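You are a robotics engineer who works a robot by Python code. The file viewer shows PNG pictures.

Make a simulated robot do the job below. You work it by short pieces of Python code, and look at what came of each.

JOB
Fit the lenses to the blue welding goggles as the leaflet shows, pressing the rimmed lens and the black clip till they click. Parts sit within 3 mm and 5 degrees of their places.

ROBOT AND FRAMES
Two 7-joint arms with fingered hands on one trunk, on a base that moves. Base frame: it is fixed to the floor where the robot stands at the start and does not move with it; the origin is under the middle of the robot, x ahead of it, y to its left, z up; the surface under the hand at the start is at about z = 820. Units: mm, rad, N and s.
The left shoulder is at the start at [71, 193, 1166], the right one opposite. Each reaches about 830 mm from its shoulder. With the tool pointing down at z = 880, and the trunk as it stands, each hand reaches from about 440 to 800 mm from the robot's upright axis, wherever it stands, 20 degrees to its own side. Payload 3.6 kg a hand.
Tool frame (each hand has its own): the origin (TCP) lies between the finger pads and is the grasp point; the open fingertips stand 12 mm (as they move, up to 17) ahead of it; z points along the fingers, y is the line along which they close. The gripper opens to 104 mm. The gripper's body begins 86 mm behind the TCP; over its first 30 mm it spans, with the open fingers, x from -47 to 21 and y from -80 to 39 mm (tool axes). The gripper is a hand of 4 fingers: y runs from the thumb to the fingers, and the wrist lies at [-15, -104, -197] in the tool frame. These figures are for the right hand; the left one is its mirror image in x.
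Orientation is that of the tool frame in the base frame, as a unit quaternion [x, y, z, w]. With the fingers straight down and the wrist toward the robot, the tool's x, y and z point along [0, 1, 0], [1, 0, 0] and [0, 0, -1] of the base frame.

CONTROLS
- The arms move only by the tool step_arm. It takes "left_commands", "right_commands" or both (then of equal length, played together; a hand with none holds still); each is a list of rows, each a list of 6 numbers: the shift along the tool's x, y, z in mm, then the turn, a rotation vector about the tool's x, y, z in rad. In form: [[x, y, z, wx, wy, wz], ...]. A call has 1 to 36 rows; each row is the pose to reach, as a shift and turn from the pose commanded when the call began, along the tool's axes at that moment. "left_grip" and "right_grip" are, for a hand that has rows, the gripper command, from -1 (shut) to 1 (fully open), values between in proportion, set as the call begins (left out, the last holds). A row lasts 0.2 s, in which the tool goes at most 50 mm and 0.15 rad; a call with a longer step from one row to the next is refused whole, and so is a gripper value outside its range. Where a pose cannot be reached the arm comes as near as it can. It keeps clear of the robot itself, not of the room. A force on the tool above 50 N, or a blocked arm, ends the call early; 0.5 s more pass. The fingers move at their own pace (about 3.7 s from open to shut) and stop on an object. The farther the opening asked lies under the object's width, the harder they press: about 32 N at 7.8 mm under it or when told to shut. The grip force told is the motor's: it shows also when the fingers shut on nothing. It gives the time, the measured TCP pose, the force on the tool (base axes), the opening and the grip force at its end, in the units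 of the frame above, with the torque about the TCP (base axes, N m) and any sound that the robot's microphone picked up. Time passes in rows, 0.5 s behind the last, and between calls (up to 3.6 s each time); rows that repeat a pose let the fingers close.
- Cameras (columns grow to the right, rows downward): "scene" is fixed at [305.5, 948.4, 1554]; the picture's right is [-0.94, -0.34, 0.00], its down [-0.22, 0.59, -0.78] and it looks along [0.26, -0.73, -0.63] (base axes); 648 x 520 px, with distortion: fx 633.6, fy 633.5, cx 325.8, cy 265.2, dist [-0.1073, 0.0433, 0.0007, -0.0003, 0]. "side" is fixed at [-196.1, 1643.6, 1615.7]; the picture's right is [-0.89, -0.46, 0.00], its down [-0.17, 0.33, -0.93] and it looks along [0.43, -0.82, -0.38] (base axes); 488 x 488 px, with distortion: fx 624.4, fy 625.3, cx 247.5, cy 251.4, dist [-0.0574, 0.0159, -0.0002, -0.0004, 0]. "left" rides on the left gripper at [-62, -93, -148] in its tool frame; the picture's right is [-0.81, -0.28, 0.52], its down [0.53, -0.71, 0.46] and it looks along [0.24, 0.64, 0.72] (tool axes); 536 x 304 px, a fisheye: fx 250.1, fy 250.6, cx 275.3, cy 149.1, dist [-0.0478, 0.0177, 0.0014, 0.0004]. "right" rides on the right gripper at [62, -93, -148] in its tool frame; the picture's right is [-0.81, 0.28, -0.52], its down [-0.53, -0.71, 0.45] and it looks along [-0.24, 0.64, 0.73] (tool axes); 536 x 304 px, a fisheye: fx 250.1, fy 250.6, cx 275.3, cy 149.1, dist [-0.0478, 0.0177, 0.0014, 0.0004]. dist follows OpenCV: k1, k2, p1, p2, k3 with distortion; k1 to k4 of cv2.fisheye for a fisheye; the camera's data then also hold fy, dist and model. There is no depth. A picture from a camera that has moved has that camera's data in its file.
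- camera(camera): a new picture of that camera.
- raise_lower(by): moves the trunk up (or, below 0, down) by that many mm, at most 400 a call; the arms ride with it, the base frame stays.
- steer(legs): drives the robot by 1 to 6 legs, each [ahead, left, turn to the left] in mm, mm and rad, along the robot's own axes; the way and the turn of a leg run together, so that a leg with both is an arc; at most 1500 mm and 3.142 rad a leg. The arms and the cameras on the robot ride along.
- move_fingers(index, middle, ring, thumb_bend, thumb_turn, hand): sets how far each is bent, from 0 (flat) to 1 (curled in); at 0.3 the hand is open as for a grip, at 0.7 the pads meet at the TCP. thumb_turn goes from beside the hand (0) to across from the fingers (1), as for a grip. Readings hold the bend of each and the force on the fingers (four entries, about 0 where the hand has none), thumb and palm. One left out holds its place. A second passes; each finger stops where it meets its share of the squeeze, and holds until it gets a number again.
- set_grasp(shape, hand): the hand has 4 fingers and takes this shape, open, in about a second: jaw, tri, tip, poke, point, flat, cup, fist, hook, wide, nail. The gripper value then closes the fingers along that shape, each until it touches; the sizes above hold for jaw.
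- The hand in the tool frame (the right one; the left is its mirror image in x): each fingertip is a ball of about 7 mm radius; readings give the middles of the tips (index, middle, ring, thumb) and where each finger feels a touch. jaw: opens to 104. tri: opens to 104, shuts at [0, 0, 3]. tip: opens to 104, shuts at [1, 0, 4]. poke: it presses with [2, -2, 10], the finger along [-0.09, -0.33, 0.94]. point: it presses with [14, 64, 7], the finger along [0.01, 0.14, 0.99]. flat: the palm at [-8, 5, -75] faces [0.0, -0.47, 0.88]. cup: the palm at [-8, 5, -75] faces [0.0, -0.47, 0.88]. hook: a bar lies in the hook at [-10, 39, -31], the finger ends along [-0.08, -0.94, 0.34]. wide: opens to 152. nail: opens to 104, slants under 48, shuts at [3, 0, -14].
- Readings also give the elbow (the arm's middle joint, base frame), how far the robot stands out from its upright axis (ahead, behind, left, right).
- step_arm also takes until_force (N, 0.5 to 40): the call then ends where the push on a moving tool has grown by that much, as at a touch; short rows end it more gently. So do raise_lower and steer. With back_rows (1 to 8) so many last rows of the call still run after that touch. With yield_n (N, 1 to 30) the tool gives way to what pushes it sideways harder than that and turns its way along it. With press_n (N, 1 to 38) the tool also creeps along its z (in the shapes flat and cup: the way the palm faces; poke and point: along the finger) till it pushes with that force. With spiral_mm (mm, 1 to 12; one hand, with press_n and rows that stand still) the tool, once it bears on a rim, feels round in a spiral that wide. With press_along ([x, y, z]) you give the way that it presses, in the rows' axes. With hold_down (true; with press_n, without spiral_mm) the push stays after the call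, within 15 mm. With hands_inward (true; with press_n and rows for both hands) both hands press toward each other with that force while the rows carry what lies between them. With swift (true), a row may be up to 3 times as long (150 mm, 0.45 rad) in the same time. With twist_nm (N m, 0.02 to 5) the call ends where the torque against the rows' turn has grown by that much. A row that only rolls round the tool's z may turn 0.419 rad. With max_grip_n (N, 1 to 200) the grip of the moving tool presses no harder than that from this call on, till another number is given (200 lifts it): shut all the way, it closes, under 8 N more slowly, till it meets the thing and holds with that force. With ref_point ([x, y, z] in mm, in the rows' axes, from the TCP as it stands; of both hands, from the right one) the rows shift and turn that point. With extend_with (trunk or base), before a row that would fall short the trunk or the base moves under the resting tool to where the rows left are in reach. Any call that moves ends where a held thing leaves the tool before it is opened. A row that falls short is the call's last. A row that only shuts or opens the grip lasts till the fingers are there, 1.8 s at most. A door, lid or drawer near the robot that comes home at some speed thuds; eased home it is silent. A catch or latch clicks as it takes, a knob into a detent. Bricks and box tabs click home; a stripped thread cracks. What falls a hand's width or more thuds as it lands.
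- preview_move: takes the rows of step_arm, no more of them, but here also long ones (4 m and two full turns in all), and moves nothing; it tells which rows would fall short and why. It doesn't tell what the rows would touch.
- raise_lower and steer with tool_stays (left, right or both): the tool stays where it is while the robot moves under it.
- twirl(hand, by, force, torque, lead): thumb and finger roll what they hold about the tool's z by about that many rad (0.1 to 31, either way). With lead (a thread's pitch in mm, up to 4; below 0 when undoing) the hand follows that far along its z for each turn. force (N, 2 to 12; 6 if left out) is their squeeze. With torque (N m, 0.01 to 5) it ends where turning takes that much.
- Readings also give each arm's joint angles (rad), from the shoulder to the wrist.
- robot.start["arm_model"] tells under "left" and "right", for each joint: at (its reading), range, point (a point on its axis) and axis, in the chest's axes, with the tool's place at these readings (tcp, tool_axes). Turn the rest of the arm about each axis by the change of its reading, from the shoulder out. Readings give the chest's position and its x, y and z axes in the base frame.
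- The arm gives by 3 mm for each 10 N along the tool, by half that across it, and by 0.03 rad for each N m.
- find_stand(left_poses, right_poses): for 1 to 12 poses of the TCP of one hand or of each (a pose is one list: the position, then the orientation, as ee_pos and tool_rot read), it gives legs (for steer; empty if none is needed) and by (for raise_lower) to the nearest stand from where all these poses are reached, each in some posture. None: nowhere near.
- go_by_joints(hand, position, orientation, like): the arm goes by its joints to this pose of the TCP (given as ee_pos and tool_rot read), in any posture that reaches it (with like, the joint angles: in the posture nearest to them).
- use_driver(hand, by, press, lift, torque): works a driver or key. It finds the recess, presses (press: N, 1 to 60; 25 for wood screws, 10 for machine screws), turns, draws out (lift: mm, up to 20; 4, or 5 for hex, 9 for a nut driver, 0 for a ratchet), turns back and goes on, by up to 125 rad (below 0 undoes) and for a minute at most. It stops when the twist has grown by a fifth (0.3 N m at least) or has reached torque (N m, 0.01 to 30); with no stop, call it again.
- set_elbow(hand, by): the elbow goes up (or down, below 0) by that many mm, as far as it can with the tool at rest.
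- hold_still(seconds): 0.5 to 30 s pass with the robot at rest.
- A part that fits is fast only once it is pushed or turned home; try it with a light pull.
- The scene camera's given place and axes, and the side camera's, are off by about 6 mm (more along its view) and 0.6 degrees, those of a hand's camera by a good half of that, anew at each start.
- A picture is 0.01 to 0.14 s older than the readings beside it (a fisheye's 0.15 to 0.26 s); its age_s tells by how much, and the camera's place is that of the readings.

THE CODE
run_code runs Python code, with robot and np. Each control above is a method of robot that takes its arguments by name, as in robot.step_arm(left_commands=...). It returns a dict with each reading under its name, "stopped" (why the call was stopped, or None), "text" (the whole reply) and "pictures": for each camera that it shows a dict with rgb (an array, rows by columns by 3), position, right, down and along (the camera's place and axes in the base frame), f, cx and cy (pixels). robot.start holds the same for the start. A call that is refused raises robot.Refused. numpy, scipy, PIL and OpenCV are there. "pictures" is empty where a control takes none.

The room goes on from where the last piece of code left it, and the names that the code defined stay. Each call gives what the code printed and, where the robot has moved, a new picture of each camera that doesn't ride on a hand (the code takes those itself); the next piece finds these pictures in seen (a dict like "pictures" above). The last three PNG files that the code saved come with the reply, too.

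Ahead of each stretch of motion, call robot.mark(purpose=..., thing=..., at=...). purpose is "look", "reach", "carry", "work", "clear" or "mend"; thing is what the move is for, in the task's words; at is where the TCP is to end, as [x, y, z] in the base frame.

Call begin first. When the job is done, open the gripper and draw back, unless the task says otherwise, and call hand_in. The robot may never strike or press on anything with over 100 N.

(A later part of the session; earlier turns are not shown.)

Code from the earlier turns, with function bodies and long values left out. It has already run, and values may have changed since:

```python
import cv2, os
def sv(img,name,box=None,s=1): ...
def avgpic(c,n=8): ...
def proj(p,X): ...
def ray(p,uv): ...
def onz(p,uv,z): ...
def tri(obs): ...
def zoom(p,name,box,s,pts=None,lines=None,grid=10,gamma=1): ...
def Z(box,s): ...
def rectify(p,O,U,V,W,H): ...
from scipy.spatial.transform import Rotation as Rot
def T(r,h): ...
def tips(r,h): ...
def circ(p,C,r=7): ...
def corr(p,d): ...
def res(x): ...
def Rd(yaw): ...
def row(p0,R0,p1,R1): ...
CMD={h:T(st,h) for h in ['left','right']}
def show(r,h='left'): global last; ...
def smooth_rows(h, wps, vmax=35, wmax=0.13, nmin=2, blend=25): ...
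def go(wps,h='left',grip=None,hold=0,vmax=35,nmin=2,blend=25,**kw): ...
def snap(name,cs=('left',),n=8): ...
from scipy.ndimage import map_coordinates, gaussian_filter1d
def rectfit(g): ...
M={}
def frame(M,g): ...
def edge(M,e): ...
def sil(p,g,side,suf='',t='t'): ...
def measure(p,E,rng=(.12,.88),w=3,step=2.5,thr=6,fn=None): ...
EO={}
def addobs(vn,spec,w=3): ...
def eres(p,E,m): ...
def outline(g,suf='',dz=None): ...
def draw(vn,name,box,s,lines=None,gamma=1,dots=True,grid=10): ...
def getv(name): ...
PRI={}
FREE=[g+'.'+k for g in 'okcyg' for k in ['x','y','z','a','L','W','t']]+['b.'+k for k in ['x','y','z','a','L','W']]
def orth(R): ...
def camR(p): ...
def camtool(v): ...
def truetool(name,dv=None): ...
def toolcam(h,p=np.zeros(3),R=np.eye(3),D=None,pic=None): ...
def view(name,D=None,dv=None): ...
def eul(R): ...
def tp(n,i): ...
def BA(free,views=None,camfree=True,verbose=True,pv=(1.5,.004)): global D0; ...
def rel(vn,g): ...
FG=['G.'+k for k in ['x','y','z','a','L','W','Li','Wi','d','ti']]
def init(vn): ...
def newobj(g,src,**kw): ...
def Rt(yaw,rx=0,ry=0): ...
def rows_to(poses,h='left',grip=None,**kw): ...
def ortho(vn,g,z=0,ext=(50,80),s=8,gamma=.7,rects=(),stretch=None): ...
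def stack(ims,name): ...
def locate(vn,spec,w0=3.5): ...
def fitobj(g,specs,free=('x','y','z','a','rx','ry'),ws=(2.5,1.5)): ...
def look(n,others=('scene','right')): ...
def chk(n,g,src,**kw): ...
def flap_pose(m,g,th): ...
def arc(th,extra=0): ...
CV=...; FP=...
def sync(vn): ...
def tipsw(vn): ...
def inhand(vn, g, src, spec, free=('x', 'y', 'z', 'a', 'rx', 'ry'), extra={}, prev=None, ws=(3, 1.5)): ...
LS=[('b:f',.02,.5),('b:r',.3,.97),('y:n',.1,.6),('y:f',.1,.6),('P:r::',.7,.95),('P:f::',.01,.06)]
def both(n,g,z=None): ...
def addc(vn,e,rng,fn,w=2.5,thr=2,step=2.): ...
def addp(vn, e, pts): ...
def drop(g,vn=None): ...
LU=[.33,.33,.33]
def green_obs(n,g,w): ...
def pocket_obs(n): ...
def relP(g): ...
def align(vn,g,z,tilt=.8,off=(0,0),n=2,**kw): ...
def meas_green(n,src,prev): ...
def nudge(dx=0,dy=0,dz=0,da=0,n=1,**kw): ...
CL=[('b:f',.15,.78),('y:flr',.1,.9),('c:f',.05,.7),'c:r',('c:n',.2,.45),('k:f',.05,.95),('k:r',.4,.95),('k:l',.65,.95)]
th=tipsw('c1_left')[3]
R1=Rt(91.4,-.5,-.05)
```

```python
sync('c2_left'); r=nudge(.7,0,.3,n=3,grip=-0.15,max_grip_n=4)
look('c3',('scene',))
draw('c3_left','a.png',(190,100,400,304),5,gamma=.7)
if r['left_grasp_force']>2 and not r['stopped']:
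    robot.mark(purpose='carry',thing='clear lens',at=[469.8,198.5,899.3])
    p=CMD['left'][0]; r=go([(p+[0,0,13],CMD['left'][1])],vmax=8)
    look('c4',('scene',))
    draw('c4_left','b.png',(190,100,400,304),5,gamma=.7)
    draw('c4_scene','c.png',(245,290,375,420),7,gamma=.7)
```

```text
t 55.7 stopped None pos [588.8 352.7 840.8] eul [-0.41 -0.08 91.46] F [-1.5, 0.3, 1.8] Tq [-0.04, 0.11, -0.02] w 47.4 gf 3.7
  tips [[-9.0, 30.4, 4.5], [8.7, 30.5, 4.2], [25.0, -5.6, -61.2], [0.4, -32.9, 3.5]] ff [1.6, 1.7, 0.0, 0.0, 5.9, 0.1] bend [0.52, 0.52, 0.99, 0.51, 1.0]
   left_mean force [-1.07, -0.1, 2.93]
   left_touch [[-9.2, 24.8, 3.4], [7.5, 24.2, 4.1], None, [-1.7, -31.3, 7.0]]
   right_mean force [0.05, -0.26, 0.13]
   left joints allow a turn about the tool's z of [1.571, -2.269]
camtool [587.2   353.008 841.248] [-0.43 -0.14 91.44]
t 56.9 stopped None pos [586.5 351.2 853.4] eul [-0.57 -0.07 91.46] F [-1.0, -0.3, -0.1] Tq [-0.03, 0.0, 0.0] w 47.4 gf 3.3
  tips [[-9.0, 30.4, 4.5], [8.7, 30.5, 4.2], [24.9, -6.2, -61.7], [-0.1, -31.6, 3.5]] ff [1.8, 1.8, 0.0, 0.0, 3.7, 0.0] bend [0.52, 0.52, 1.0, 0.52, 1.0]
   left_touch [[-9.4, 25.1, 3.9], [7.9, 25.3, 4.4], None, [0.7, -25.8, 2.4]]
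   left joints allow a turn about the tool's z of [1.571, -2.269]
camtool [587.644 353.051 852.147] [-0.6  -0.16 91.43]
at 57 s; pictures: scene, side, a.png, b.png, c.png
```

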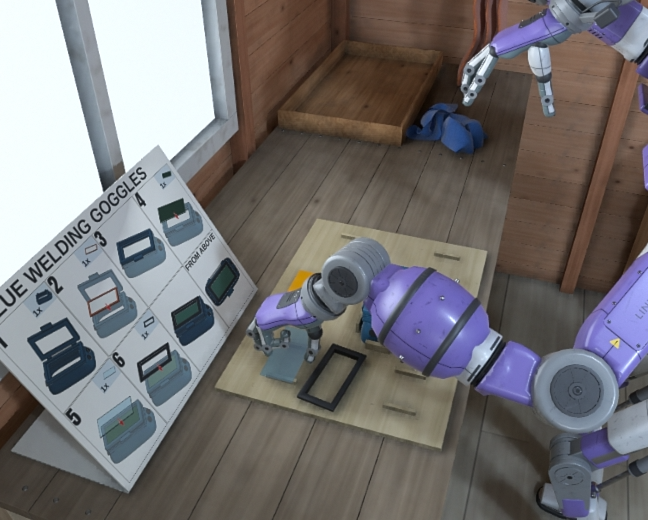

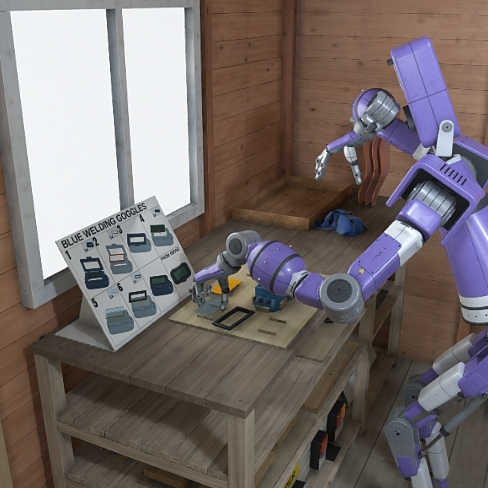

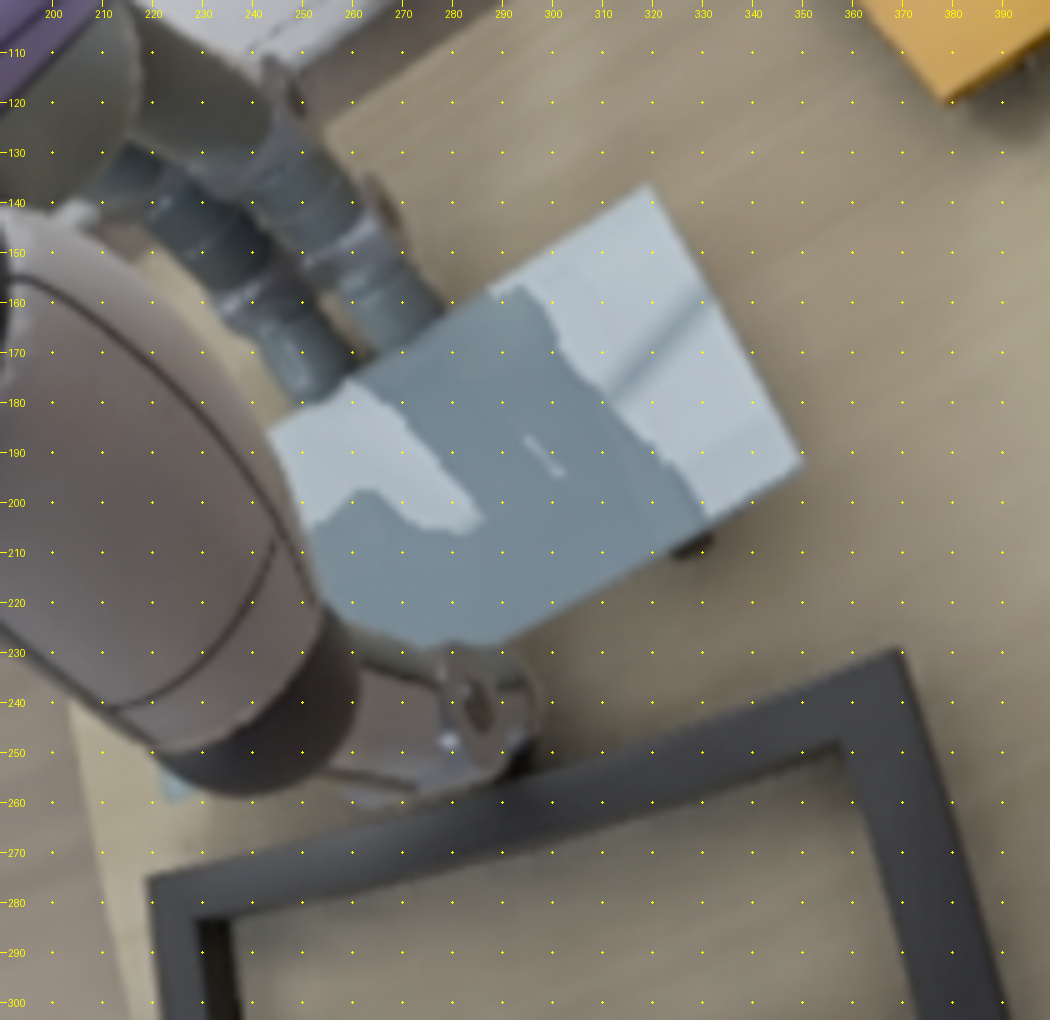

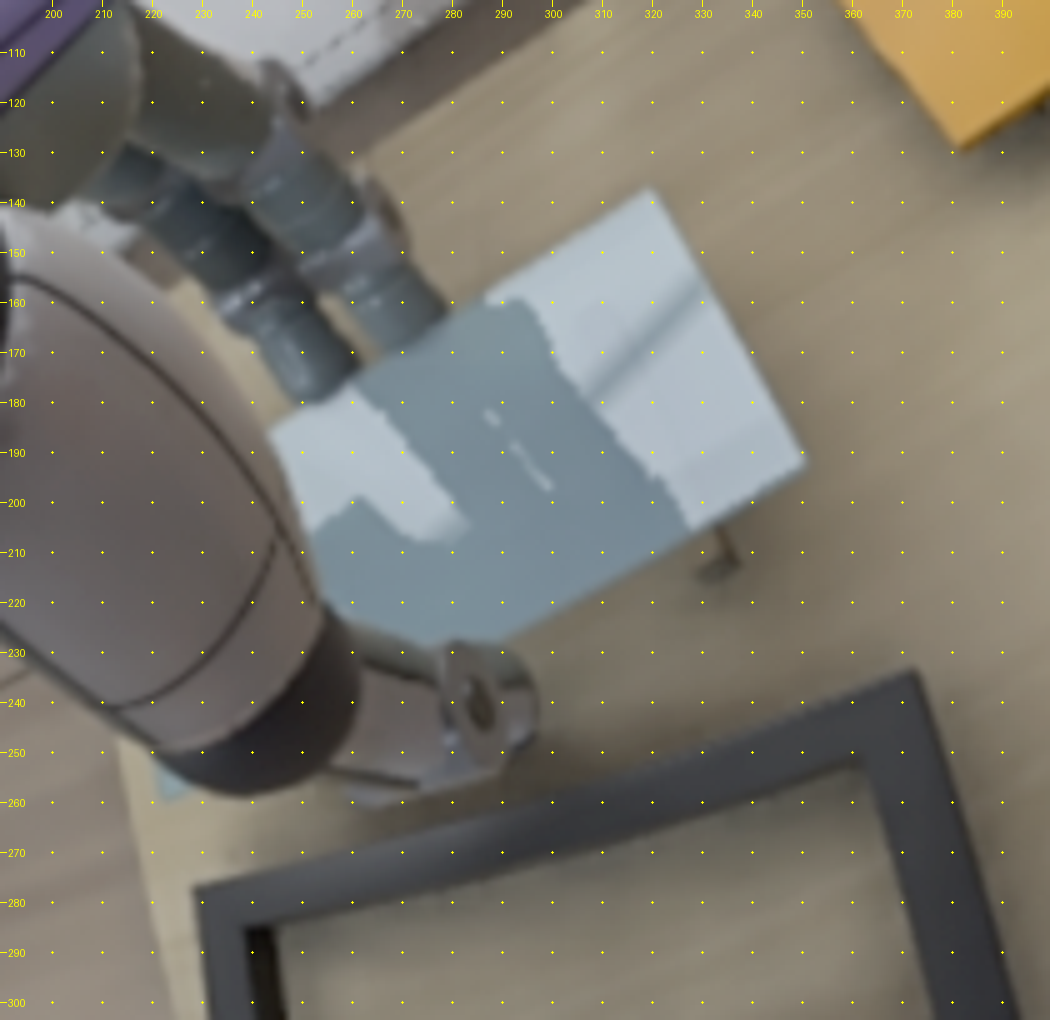

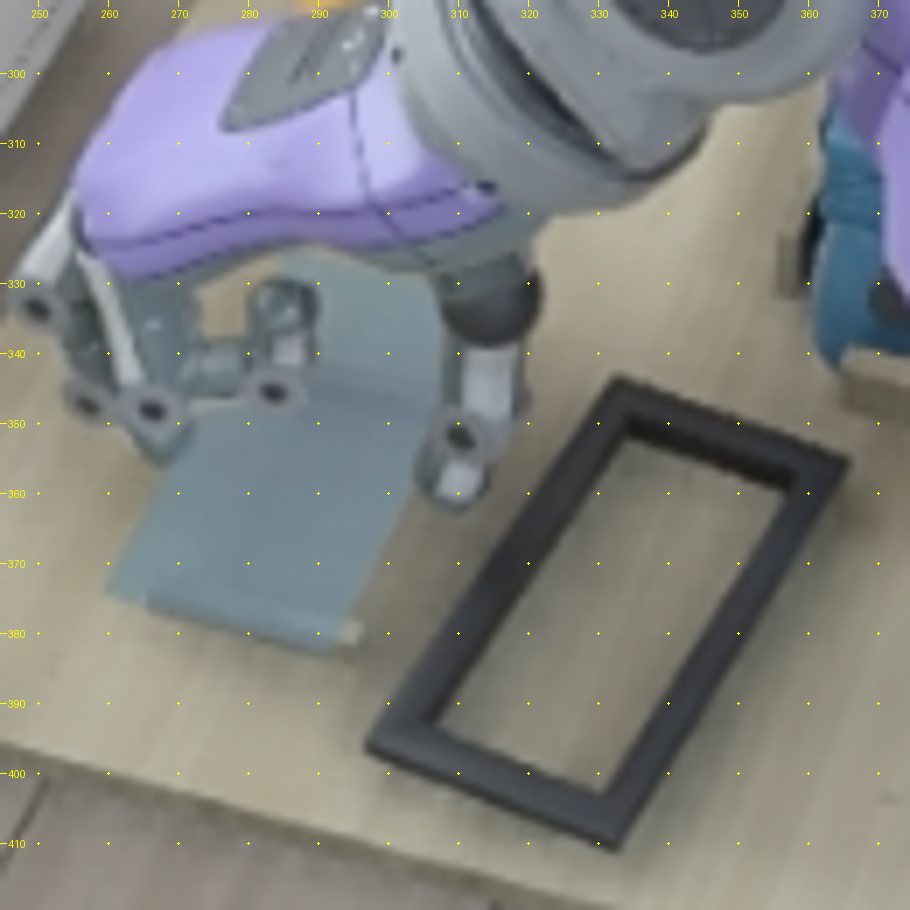

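```python
locate('c4_left',[('b:f',.15,.78),('y:flr',.1,.9),('k:f',.05,.95),('k:r',.4,.95),('k:l',.65,.95)],w0=2.5)
newobj('ct','c',L=108.4,W=51.,t=1.2)
inhand('c4_left','c4','ct',[(':f',.05,.3),':r',(':n',.05,.4)],prev='c2_left',extra={'c4_scene':[(':f',.7,.95),(':n',.6,.9)]},ws=(2,1.5))
p,R=truetool('c4_left'); c,Rg=frame(M,'c4'); cP,RP=frame(M,'P'); sync('c4_left')
dR=Rot.from_euler('z',M['P.a']-M['c4.a'],degrees=True).as_matrix(); q=cP+dR@(p-c); q[2]=901.6; print(q)
r=go([((582,346,912),dR@R),(q+[3,4,18],dR@R),(q,dR@R)],vmax=26,blend=20)
look('c5',('scene',)); locate('c5_left',LS,w0=2.5)
def carry(n,src,prev):
    newobj(n,src); p0,R0=truetool(prev); p1,R1=truetool(n+'_left'); c,R=frame(M,src); c=p1+R1@R0.T@(c-p0); e=Rot.from_matrix(R1@R0.T@R).as_euler('xyz',degrees=True)
    M.update({n+'.x':c[0],n+'.y':c[1],n+'.z':c[2],n+'.rx':e[0],n+'.ry':e[1],n+'.a':e[2]}); PRI[n+'.rx']=(0,2); PRI[n+'.ry']=(0,1.)
carry('c5','c4','c4_left'); both('c5','c5')
```

```text
c4_left true [587.9 352.9 850.6] [-0.52 -0.18 91.51] -ee [ 1.4  1.7 -2.8] [1.8 1.  0.9] -cam [ 0.2 -0.1 -1.5] [0.3 1.4 1.4]

c4_left true [587.8 352.9 850.7] [-0.53 -0.18 91.51] -ee [ 1.3  1.7 -2.7] [1.9 0.8 0.8] -cam [ 0.2 -0.1 -1.5] [0.4 1.2 1.3]
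c4.x 588.36±0.73; c4.y 354.66±0.20; c4.z 845.31±1.57; c4.a 2.26±0.37; c4.rx 0.29±0.82; c4.ry -0.42±0.84
c4 in tool [1.69 0.51 5.35] ang [ 0.18  0.   89.24]
rel P [123.37 150.88 -40.98] yaw 0.92
[468.024 199.21  901.6  ]
t 59.9 stopped None pos [464.7 199.  904.3] eul [-0.32  0.   90.49] F [0.0, 0.2, 0.7] Tq [0.0, -0.01, 0.02] w 47.0 gf 4.1
  tips [[-9.0, 30.4, 4.5], [8.7, 30.5, 4.2], [25.8, -5.2, -63.5], [-0.1, -31.6, 3.5]] ff [1.8, 2.0, 0.0, 0.0, 3.8, 0.0] bend [0.52, 0.52, 1.0, 0.52, 1.0]
   left_touch [[-9.1, 24.6, 3.9], [9.3, 25.0, 5.1], None, [0.9, -26.1, 2.9]]
   left joints allow a turn about the tool's z of [4.014, -0.524]
camtool [466.981 200.118 902.065] [-0.25 -0.14 90.34]
c5_left true [465.4 199.5 903.6] [-0.33 -0.06 90.38] -ee [ 0.7  0.5 -0.7] [ 1.  -0.1 -1.8] -cam [-1.6 -0.6  1.6] [-1.4 -1.4  0.7]
at 60 s; pictures: scene, side, a.png, b.png, c.png
```

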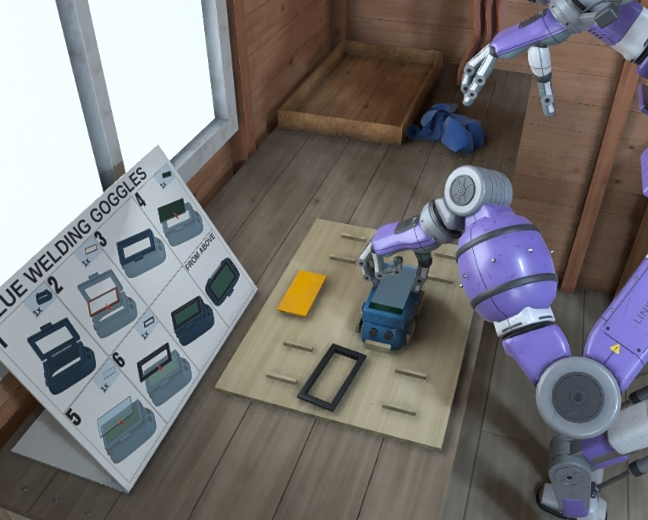

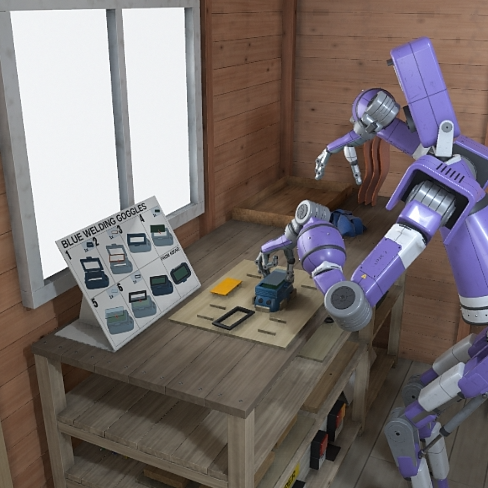

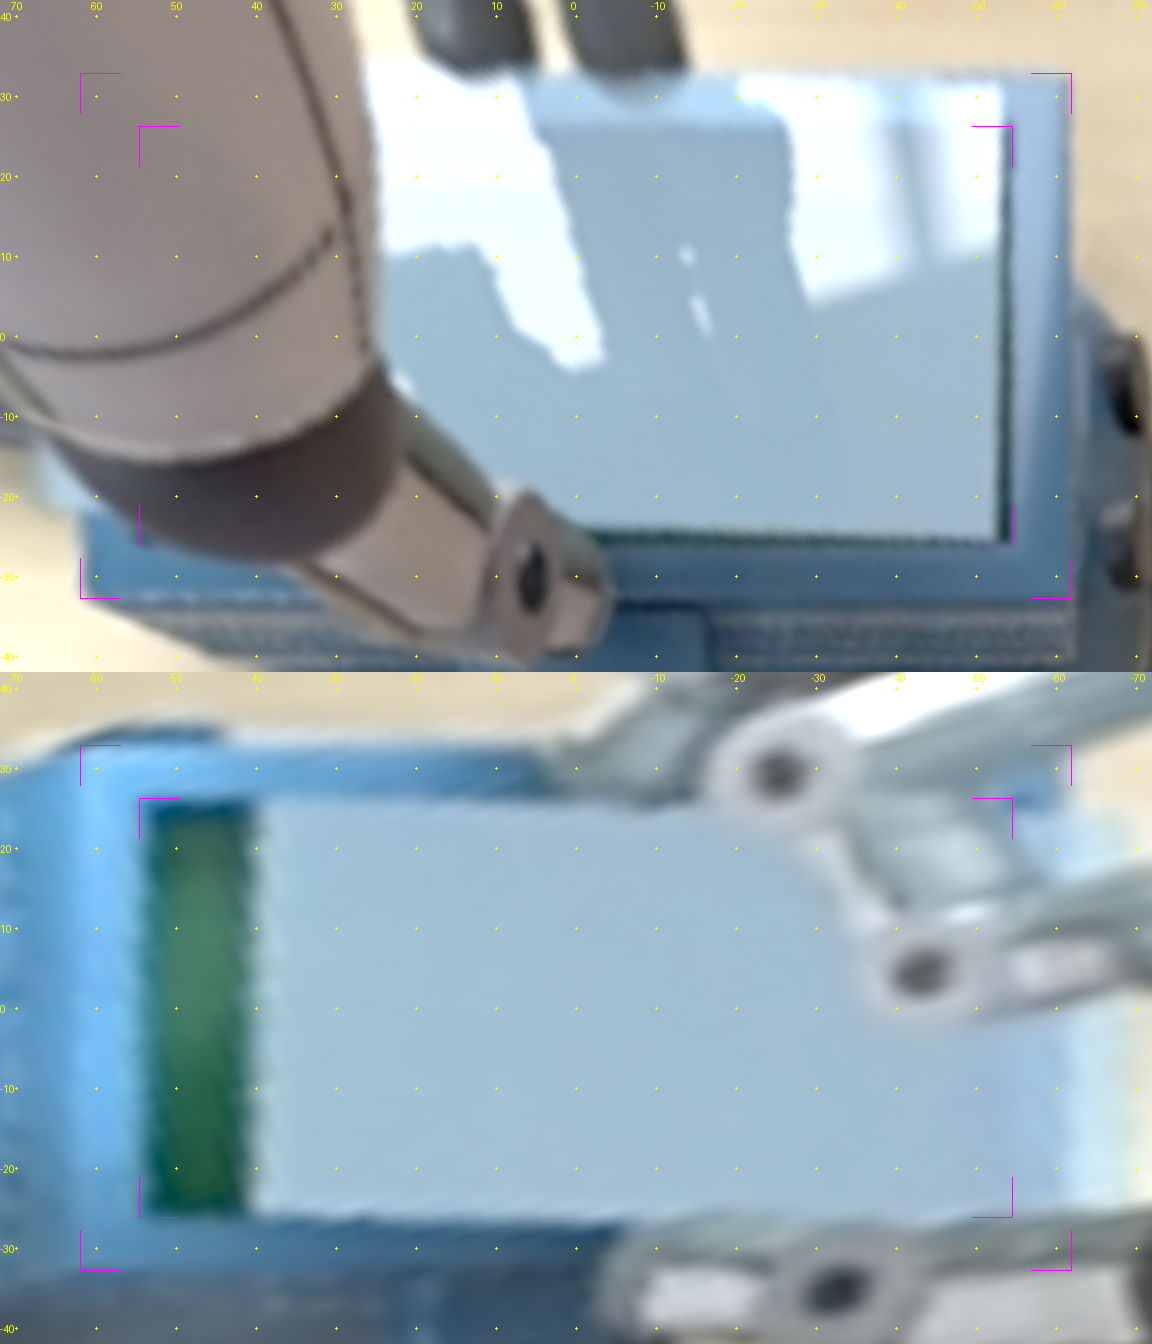

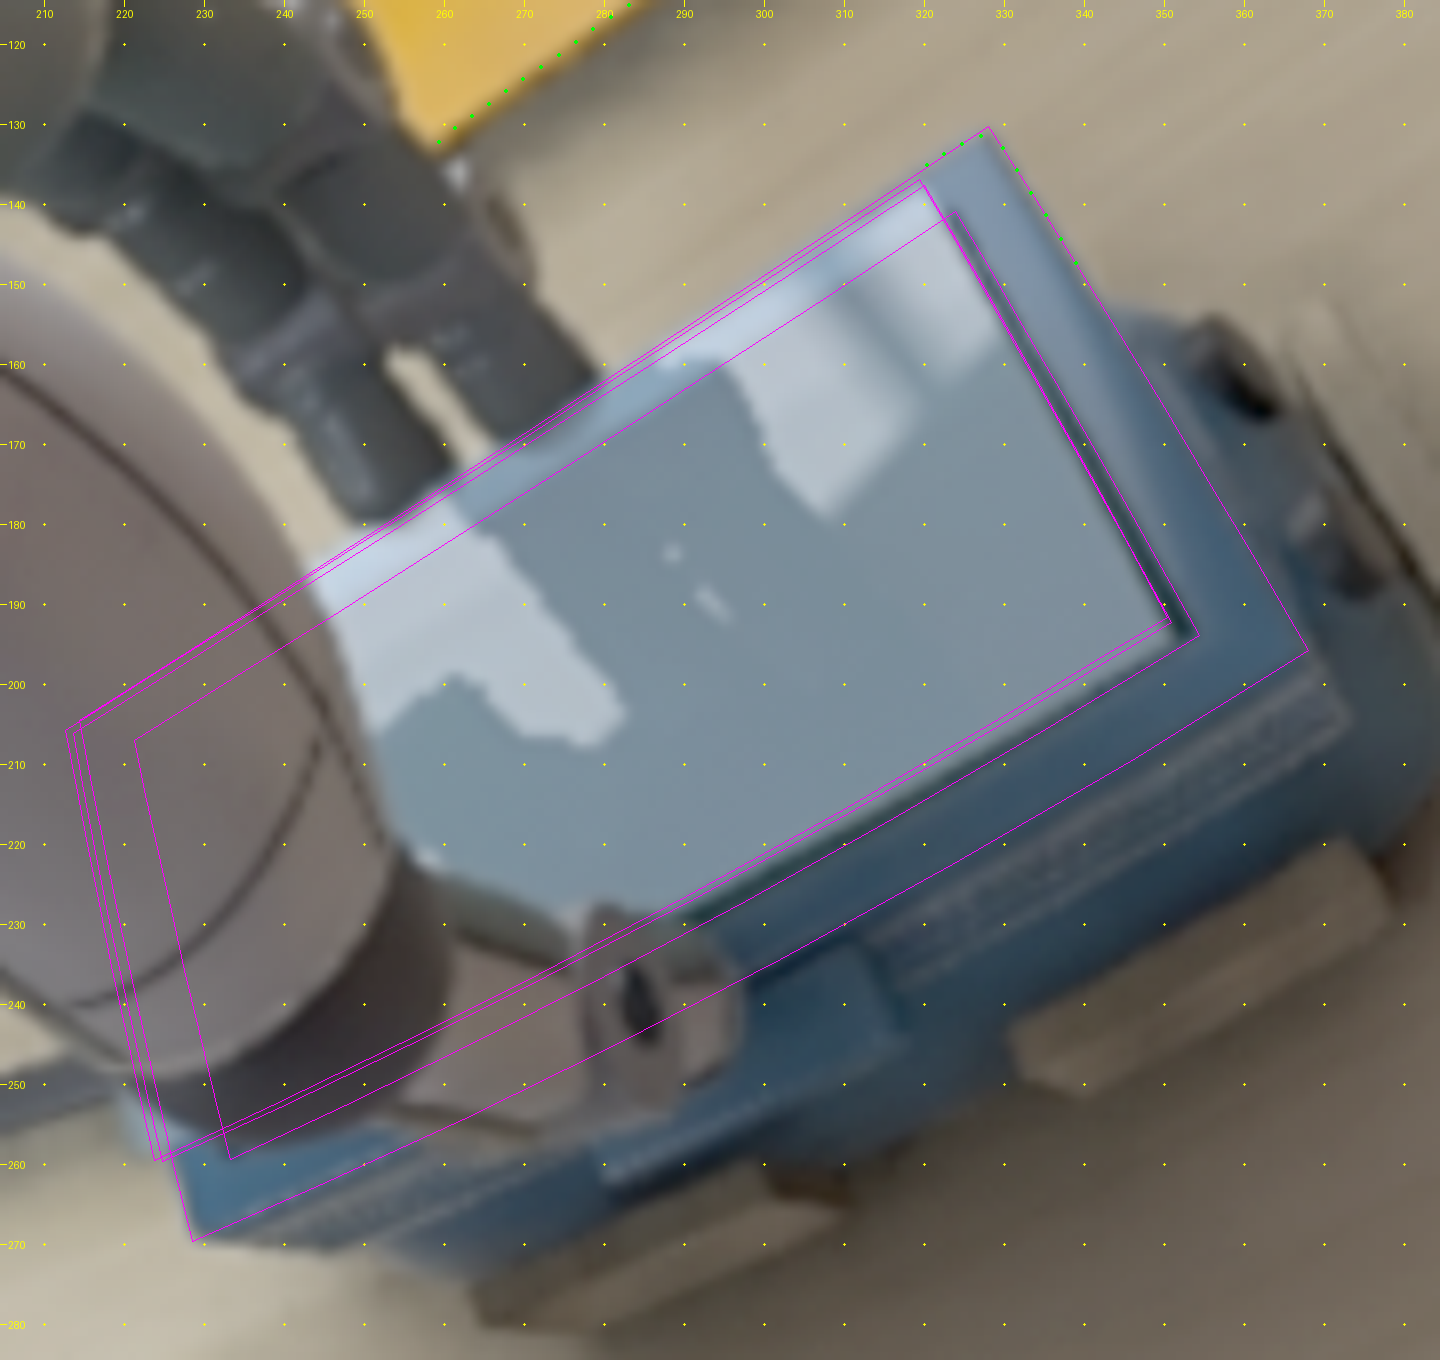

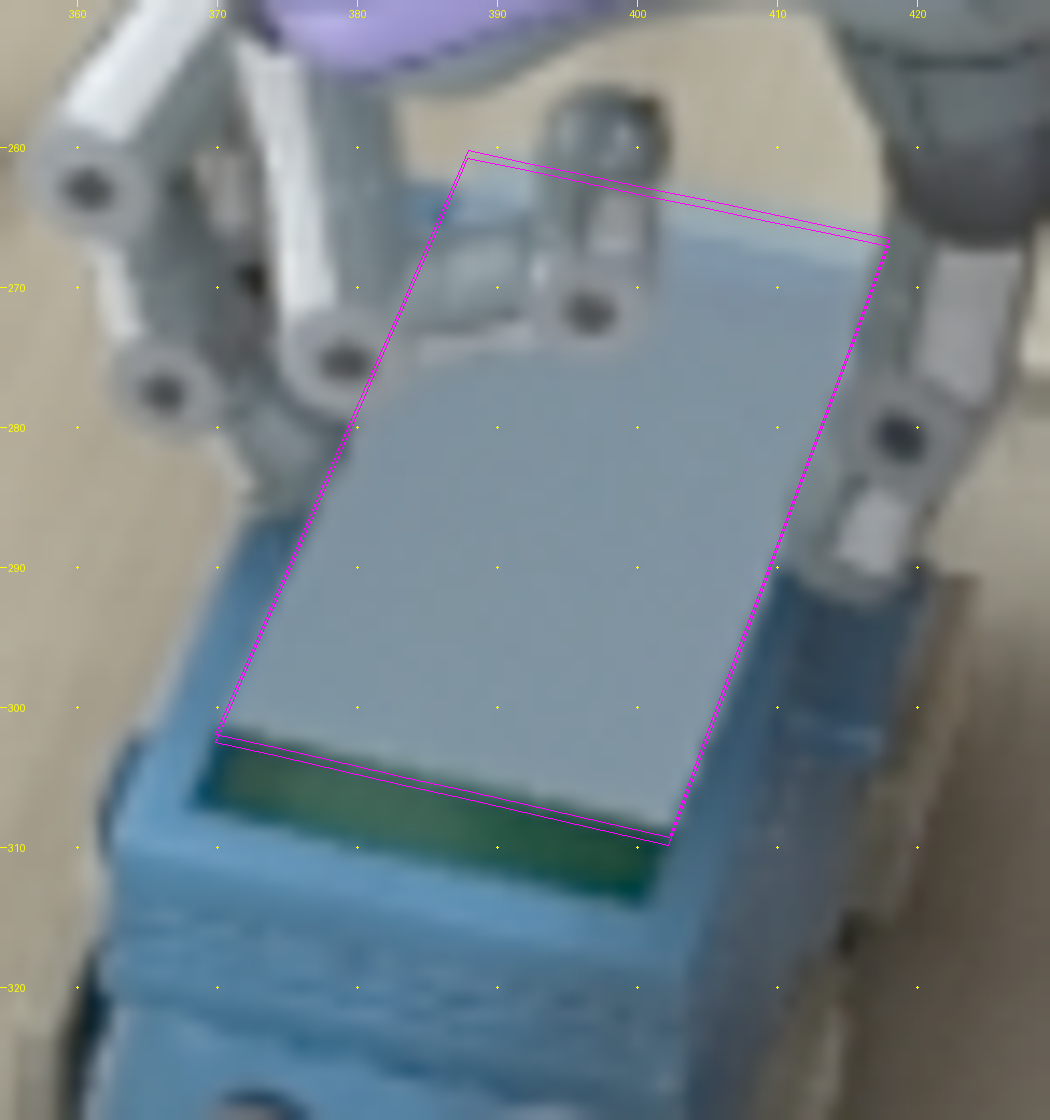

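```python
def adds(vn,e,rng,fn,w=2.5,thr=2.5,step=2.):
    # signed: fn.rgb rises toward the inside of the rectangle
    p=view(vn); E=edge(M,e); uv=proj(p,E[0]+np.outer(rng,E[1]-E[0])); n=int(np.clip(np.linalg.norm(uv[1]-uv[0])/step,4,40))
    X=E[0]+np.outer(np.linspace(*rng,n),E[1]-E[0]); a=proj(p,X); d=proj(p,X+(E[1]-E[0])*1e-3)-a; d/=np.linalg.norm(d,axis=1)[:,None]; nn=np.c_[-d[:,1],d[:,0]]
    cc=proj(p,frame(M,e[0])[0])[0]; nn*=np.sign((cc-a[n//2])@nn[n//2]); img=p['rgb'].astype(float)@np.array(fn,float)
    s=np.arange(-w-1,w+1.01,.25); q=a[:,None,None]+s[None,:,None,None]*nn[:,None,None]+np.array([-1,0,1])[None,None,:,None]*d[:,None,None]
    pr=map_coordinates(img,[q[...,1],q[...,0]],order=3,mode='nearest').mean(2); G=gaussian_filter1d(pr,2,axis=1,order=1)*4; out=[]; o_=[]
    for i,g in enumerate(G):
        j=np.argmax(g[4:-4])+4
        if g[j]<thr or g[j]<g[j-1] or g[j]<g[j+1]: continue
        o=s[j]+.125*(g[j-1]-g[j+1])/(g[j-1]-2*g[j]+g[j+1]); out.append(a[i]+o*nn[i]); o_.append((i,o))
    if len(out)>=3:
        from scipy.stats import theilslopes
        o_=np.array(o_); rr=o_[:,1]-theilslopes(o_[:,1],o_[:,0])[0]*o_[:,0]; out=np.array(out)[abs(rr-np.median(rr))<.6]
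    if len(out)>=3: EO[(vn,e,rng)]=out
    else: EO.pop((vn,e,rng),None); print('none',vn,e)
BR=[-1,0,1]
def clear_obs(n,g,w):
    l,s=n+'_left',n+'_scene'
    adds(l,(g,'n','','t'),(.05,.38),LU,w); adds(l,(g,'r','','t'),(.08,.6),LU,w); adds(l,(g,'l','',None),(.04,.11),BR,w+1)
    adds(s,(g,'l','','t'),(.1,.9),LU,w); adds(s,(g,'f','',None),(.72,.95),LU,min(w,1.5)); adds(s,(g,'n','','t'),(.62,.93),LU,w); adds(s,(g,'r','',None),(.12,.45),BR,min(w,1.5))
def pocket_obs2(n):
    l=n+'_left'; addobs(l,[('P:l::',.03,.12),('P:r::',.7,.95),('P:f::',.01,.055)],w=1.5)
def meas(n,fo):
    for w in(2.5,2,1.5):
        fo(n,n,w); pocket_obs2(n)
        BA([n+'.'+k for k in ['x','y','z','a','rx','ry']],views=[n+'_left',n+'_scene'],camfree=False,verbose=w==1.5,pv=(1.2,.003))
    rel(n+'_left',n); relP(n); both(n,n)
meas('c5',clear_obs); os.remove('a.png')
```

```text
c5_left true [465.3 199.5 903.7] [-0.32 -0.06 90.37] -ee [ 0.6  0.5 -0.6] [ 1.1  0.1 -2. ] -cam [-1.6 -0.6  1.6] [-1.4 -1.2  0.6]
c5.x 464.68±0.16; c5.y 201.32±0.15; c5.z 900.06±0.25; c5.a 0.38±0.25; c5.rx 1.03±0.23; c5.ry 0.35±0.66
c5 in tool [ 1.79 -0.66  3.64] ang [ 1.28  0.24 90.  ]
c5 rel P [-3.88  0.49 13.77] yaw -0.97
at 60 s; pictures: b.png, c.png
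```

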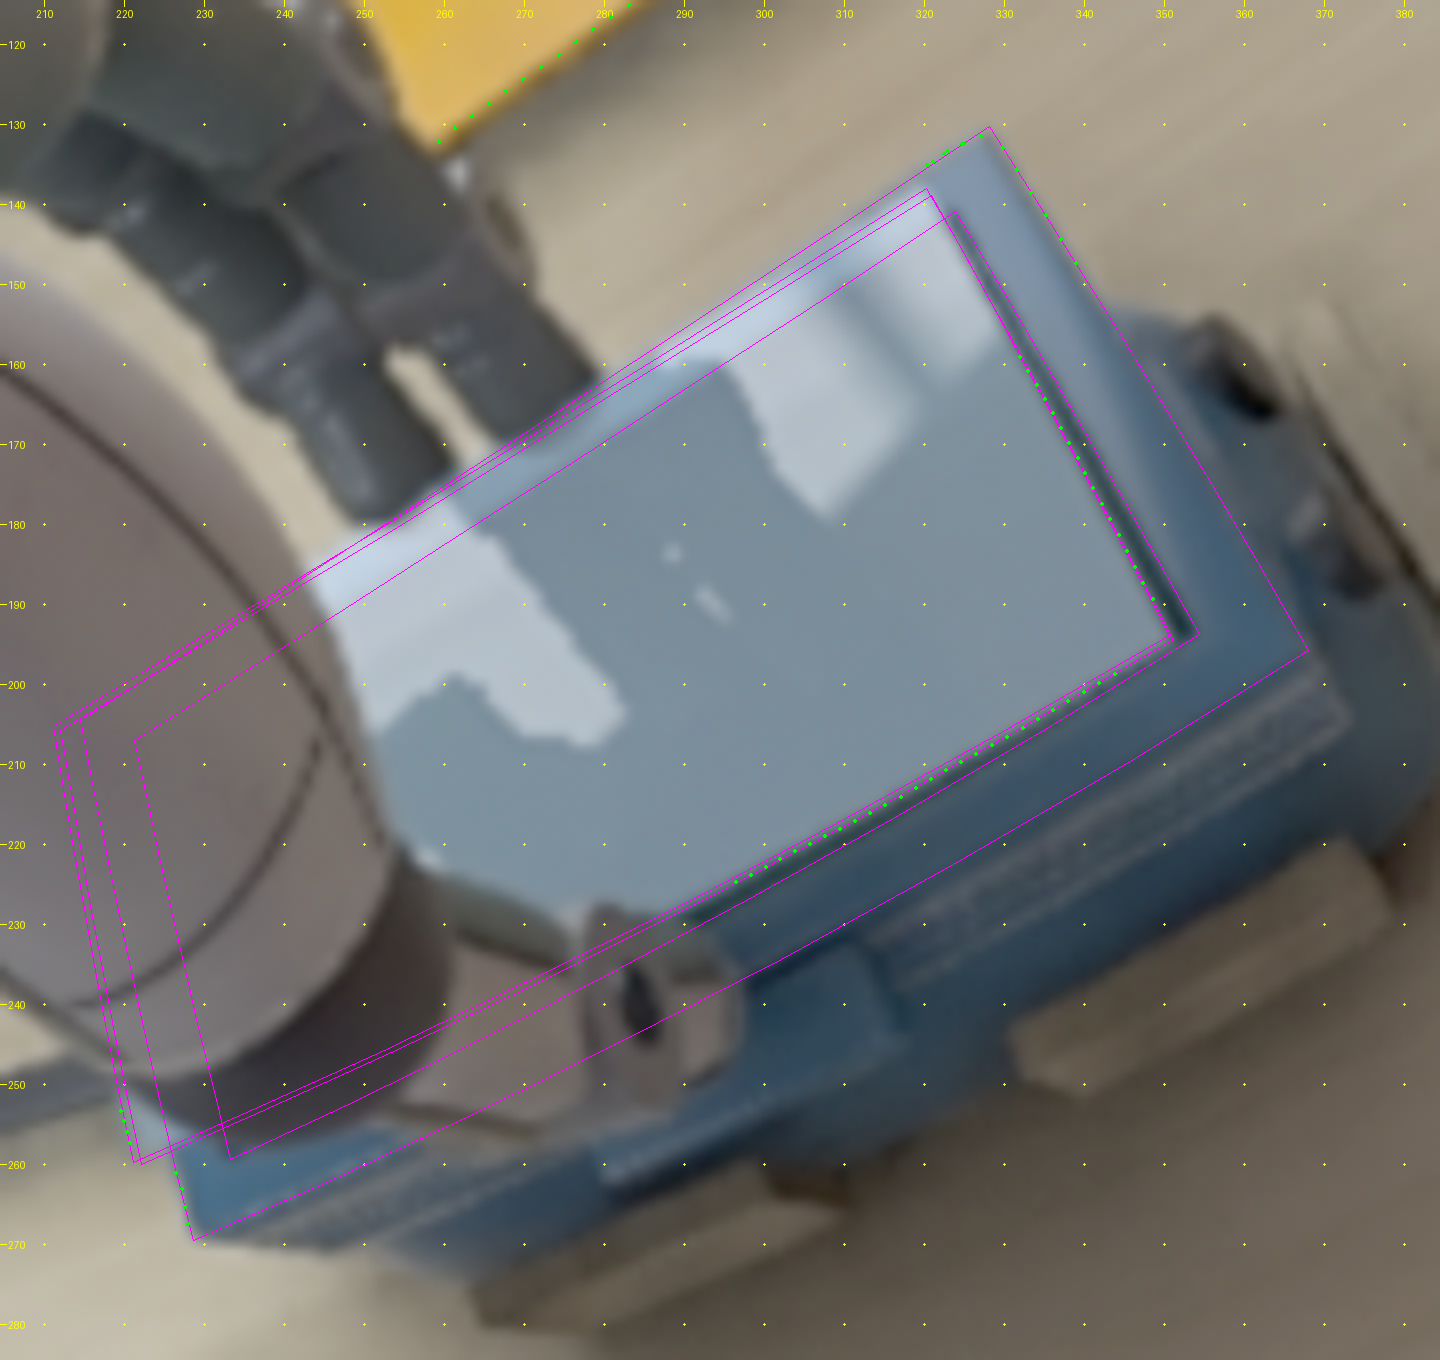

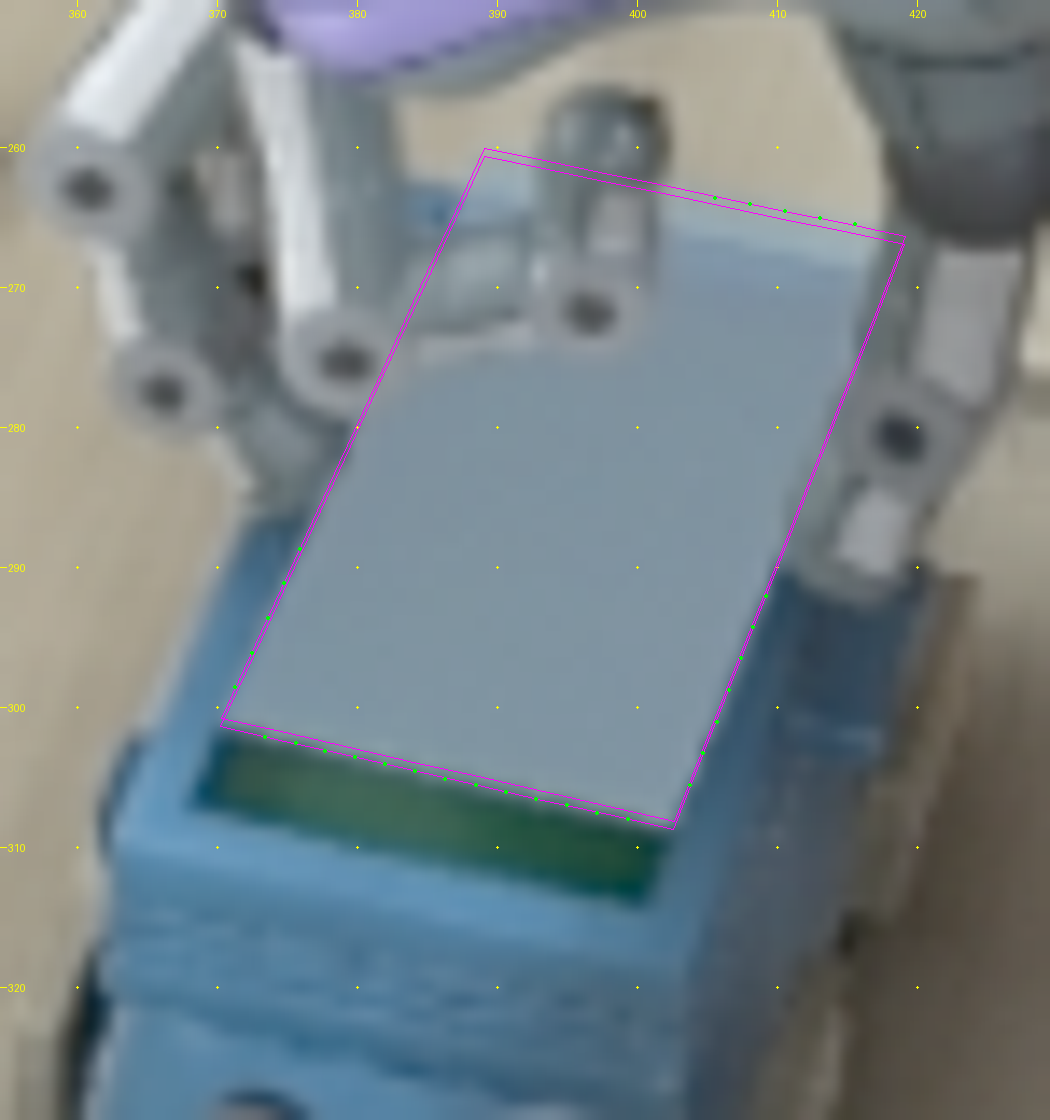

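```python
r=align('c5_left','c5',899.6,tilt=.4)
def step_meas(n,src,fo):
    look(n,('scene',)); locate(n+'_left',LS,w0=2.5); carry(n,src,src+'_left'); meas(n,fo)
step_meas('c6','c5',clear_obs); os.remove('a.png')
```

```text
move [ 3.91 -0.36 -4.1 ] [-0.41 -0.14  0.97]
t 60.8 stopped None pos [470.5 198.  901.8] eul [-0.32  0.33 91.78] F [-0.1, -0.1, -1.1] Tq [-0.01, 0.0, 0.01] w 47.0 gf 3.9
  tips [[-9.0, 30.4, 4.5], [8.7, 30.5, 4.2], [25.8, -5.2, -63.5], [-0.1, -31.6, 3.5]] ff [1.8, 2.0, 0.1, 0.0, 3.8, 0.0] bend [0.52, 0.52, 1.0, 0.52, 1.0]
   left_touch [[-8.6, 25.1, 4.3], [9.4, 24.8, 3.7], None, [0.2, -26.4, 3.0]]
   left joints allow a turn about the tool's z of [4.014, -0.524]
camtool [470.387 198.571 901.487] [-0.42  0.37 91.73]
c6_left true [468.8 199.2 901.3] [-0.42  0.31 91.42] -ee [-1.7  1.2 -0.5] [ 0.4 -1.8 -6.2] -cam [-1.5  0.6 -0.2] [ 1.  -0.  -5.4]

c6_left true [469.  199.2 901. ] [-0.44  0.33 91.38] -ee [-1.5  1.2 -0.8] [ 0.  -2.1 -7. ] -cam [-1.3  0.6 -0.5] [ 0.6 -0.4 -6.2]
c6.x 468.64±0.16; c6.y 200.88±0.15; c6.z 897.87±0.25; c6.a 1.24±0.24; c6.rx 0.57±0.24; c6.ry -0.32±0.69
c6 in tool [ 1.7  -0.38  3.15] ang [ 0.8   0.62 90.14]
c6 rel P [ 0.07 -0.04 11.58] yaw -0.11
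at 61 s; pictures: scene, side, b.png, c.png
```

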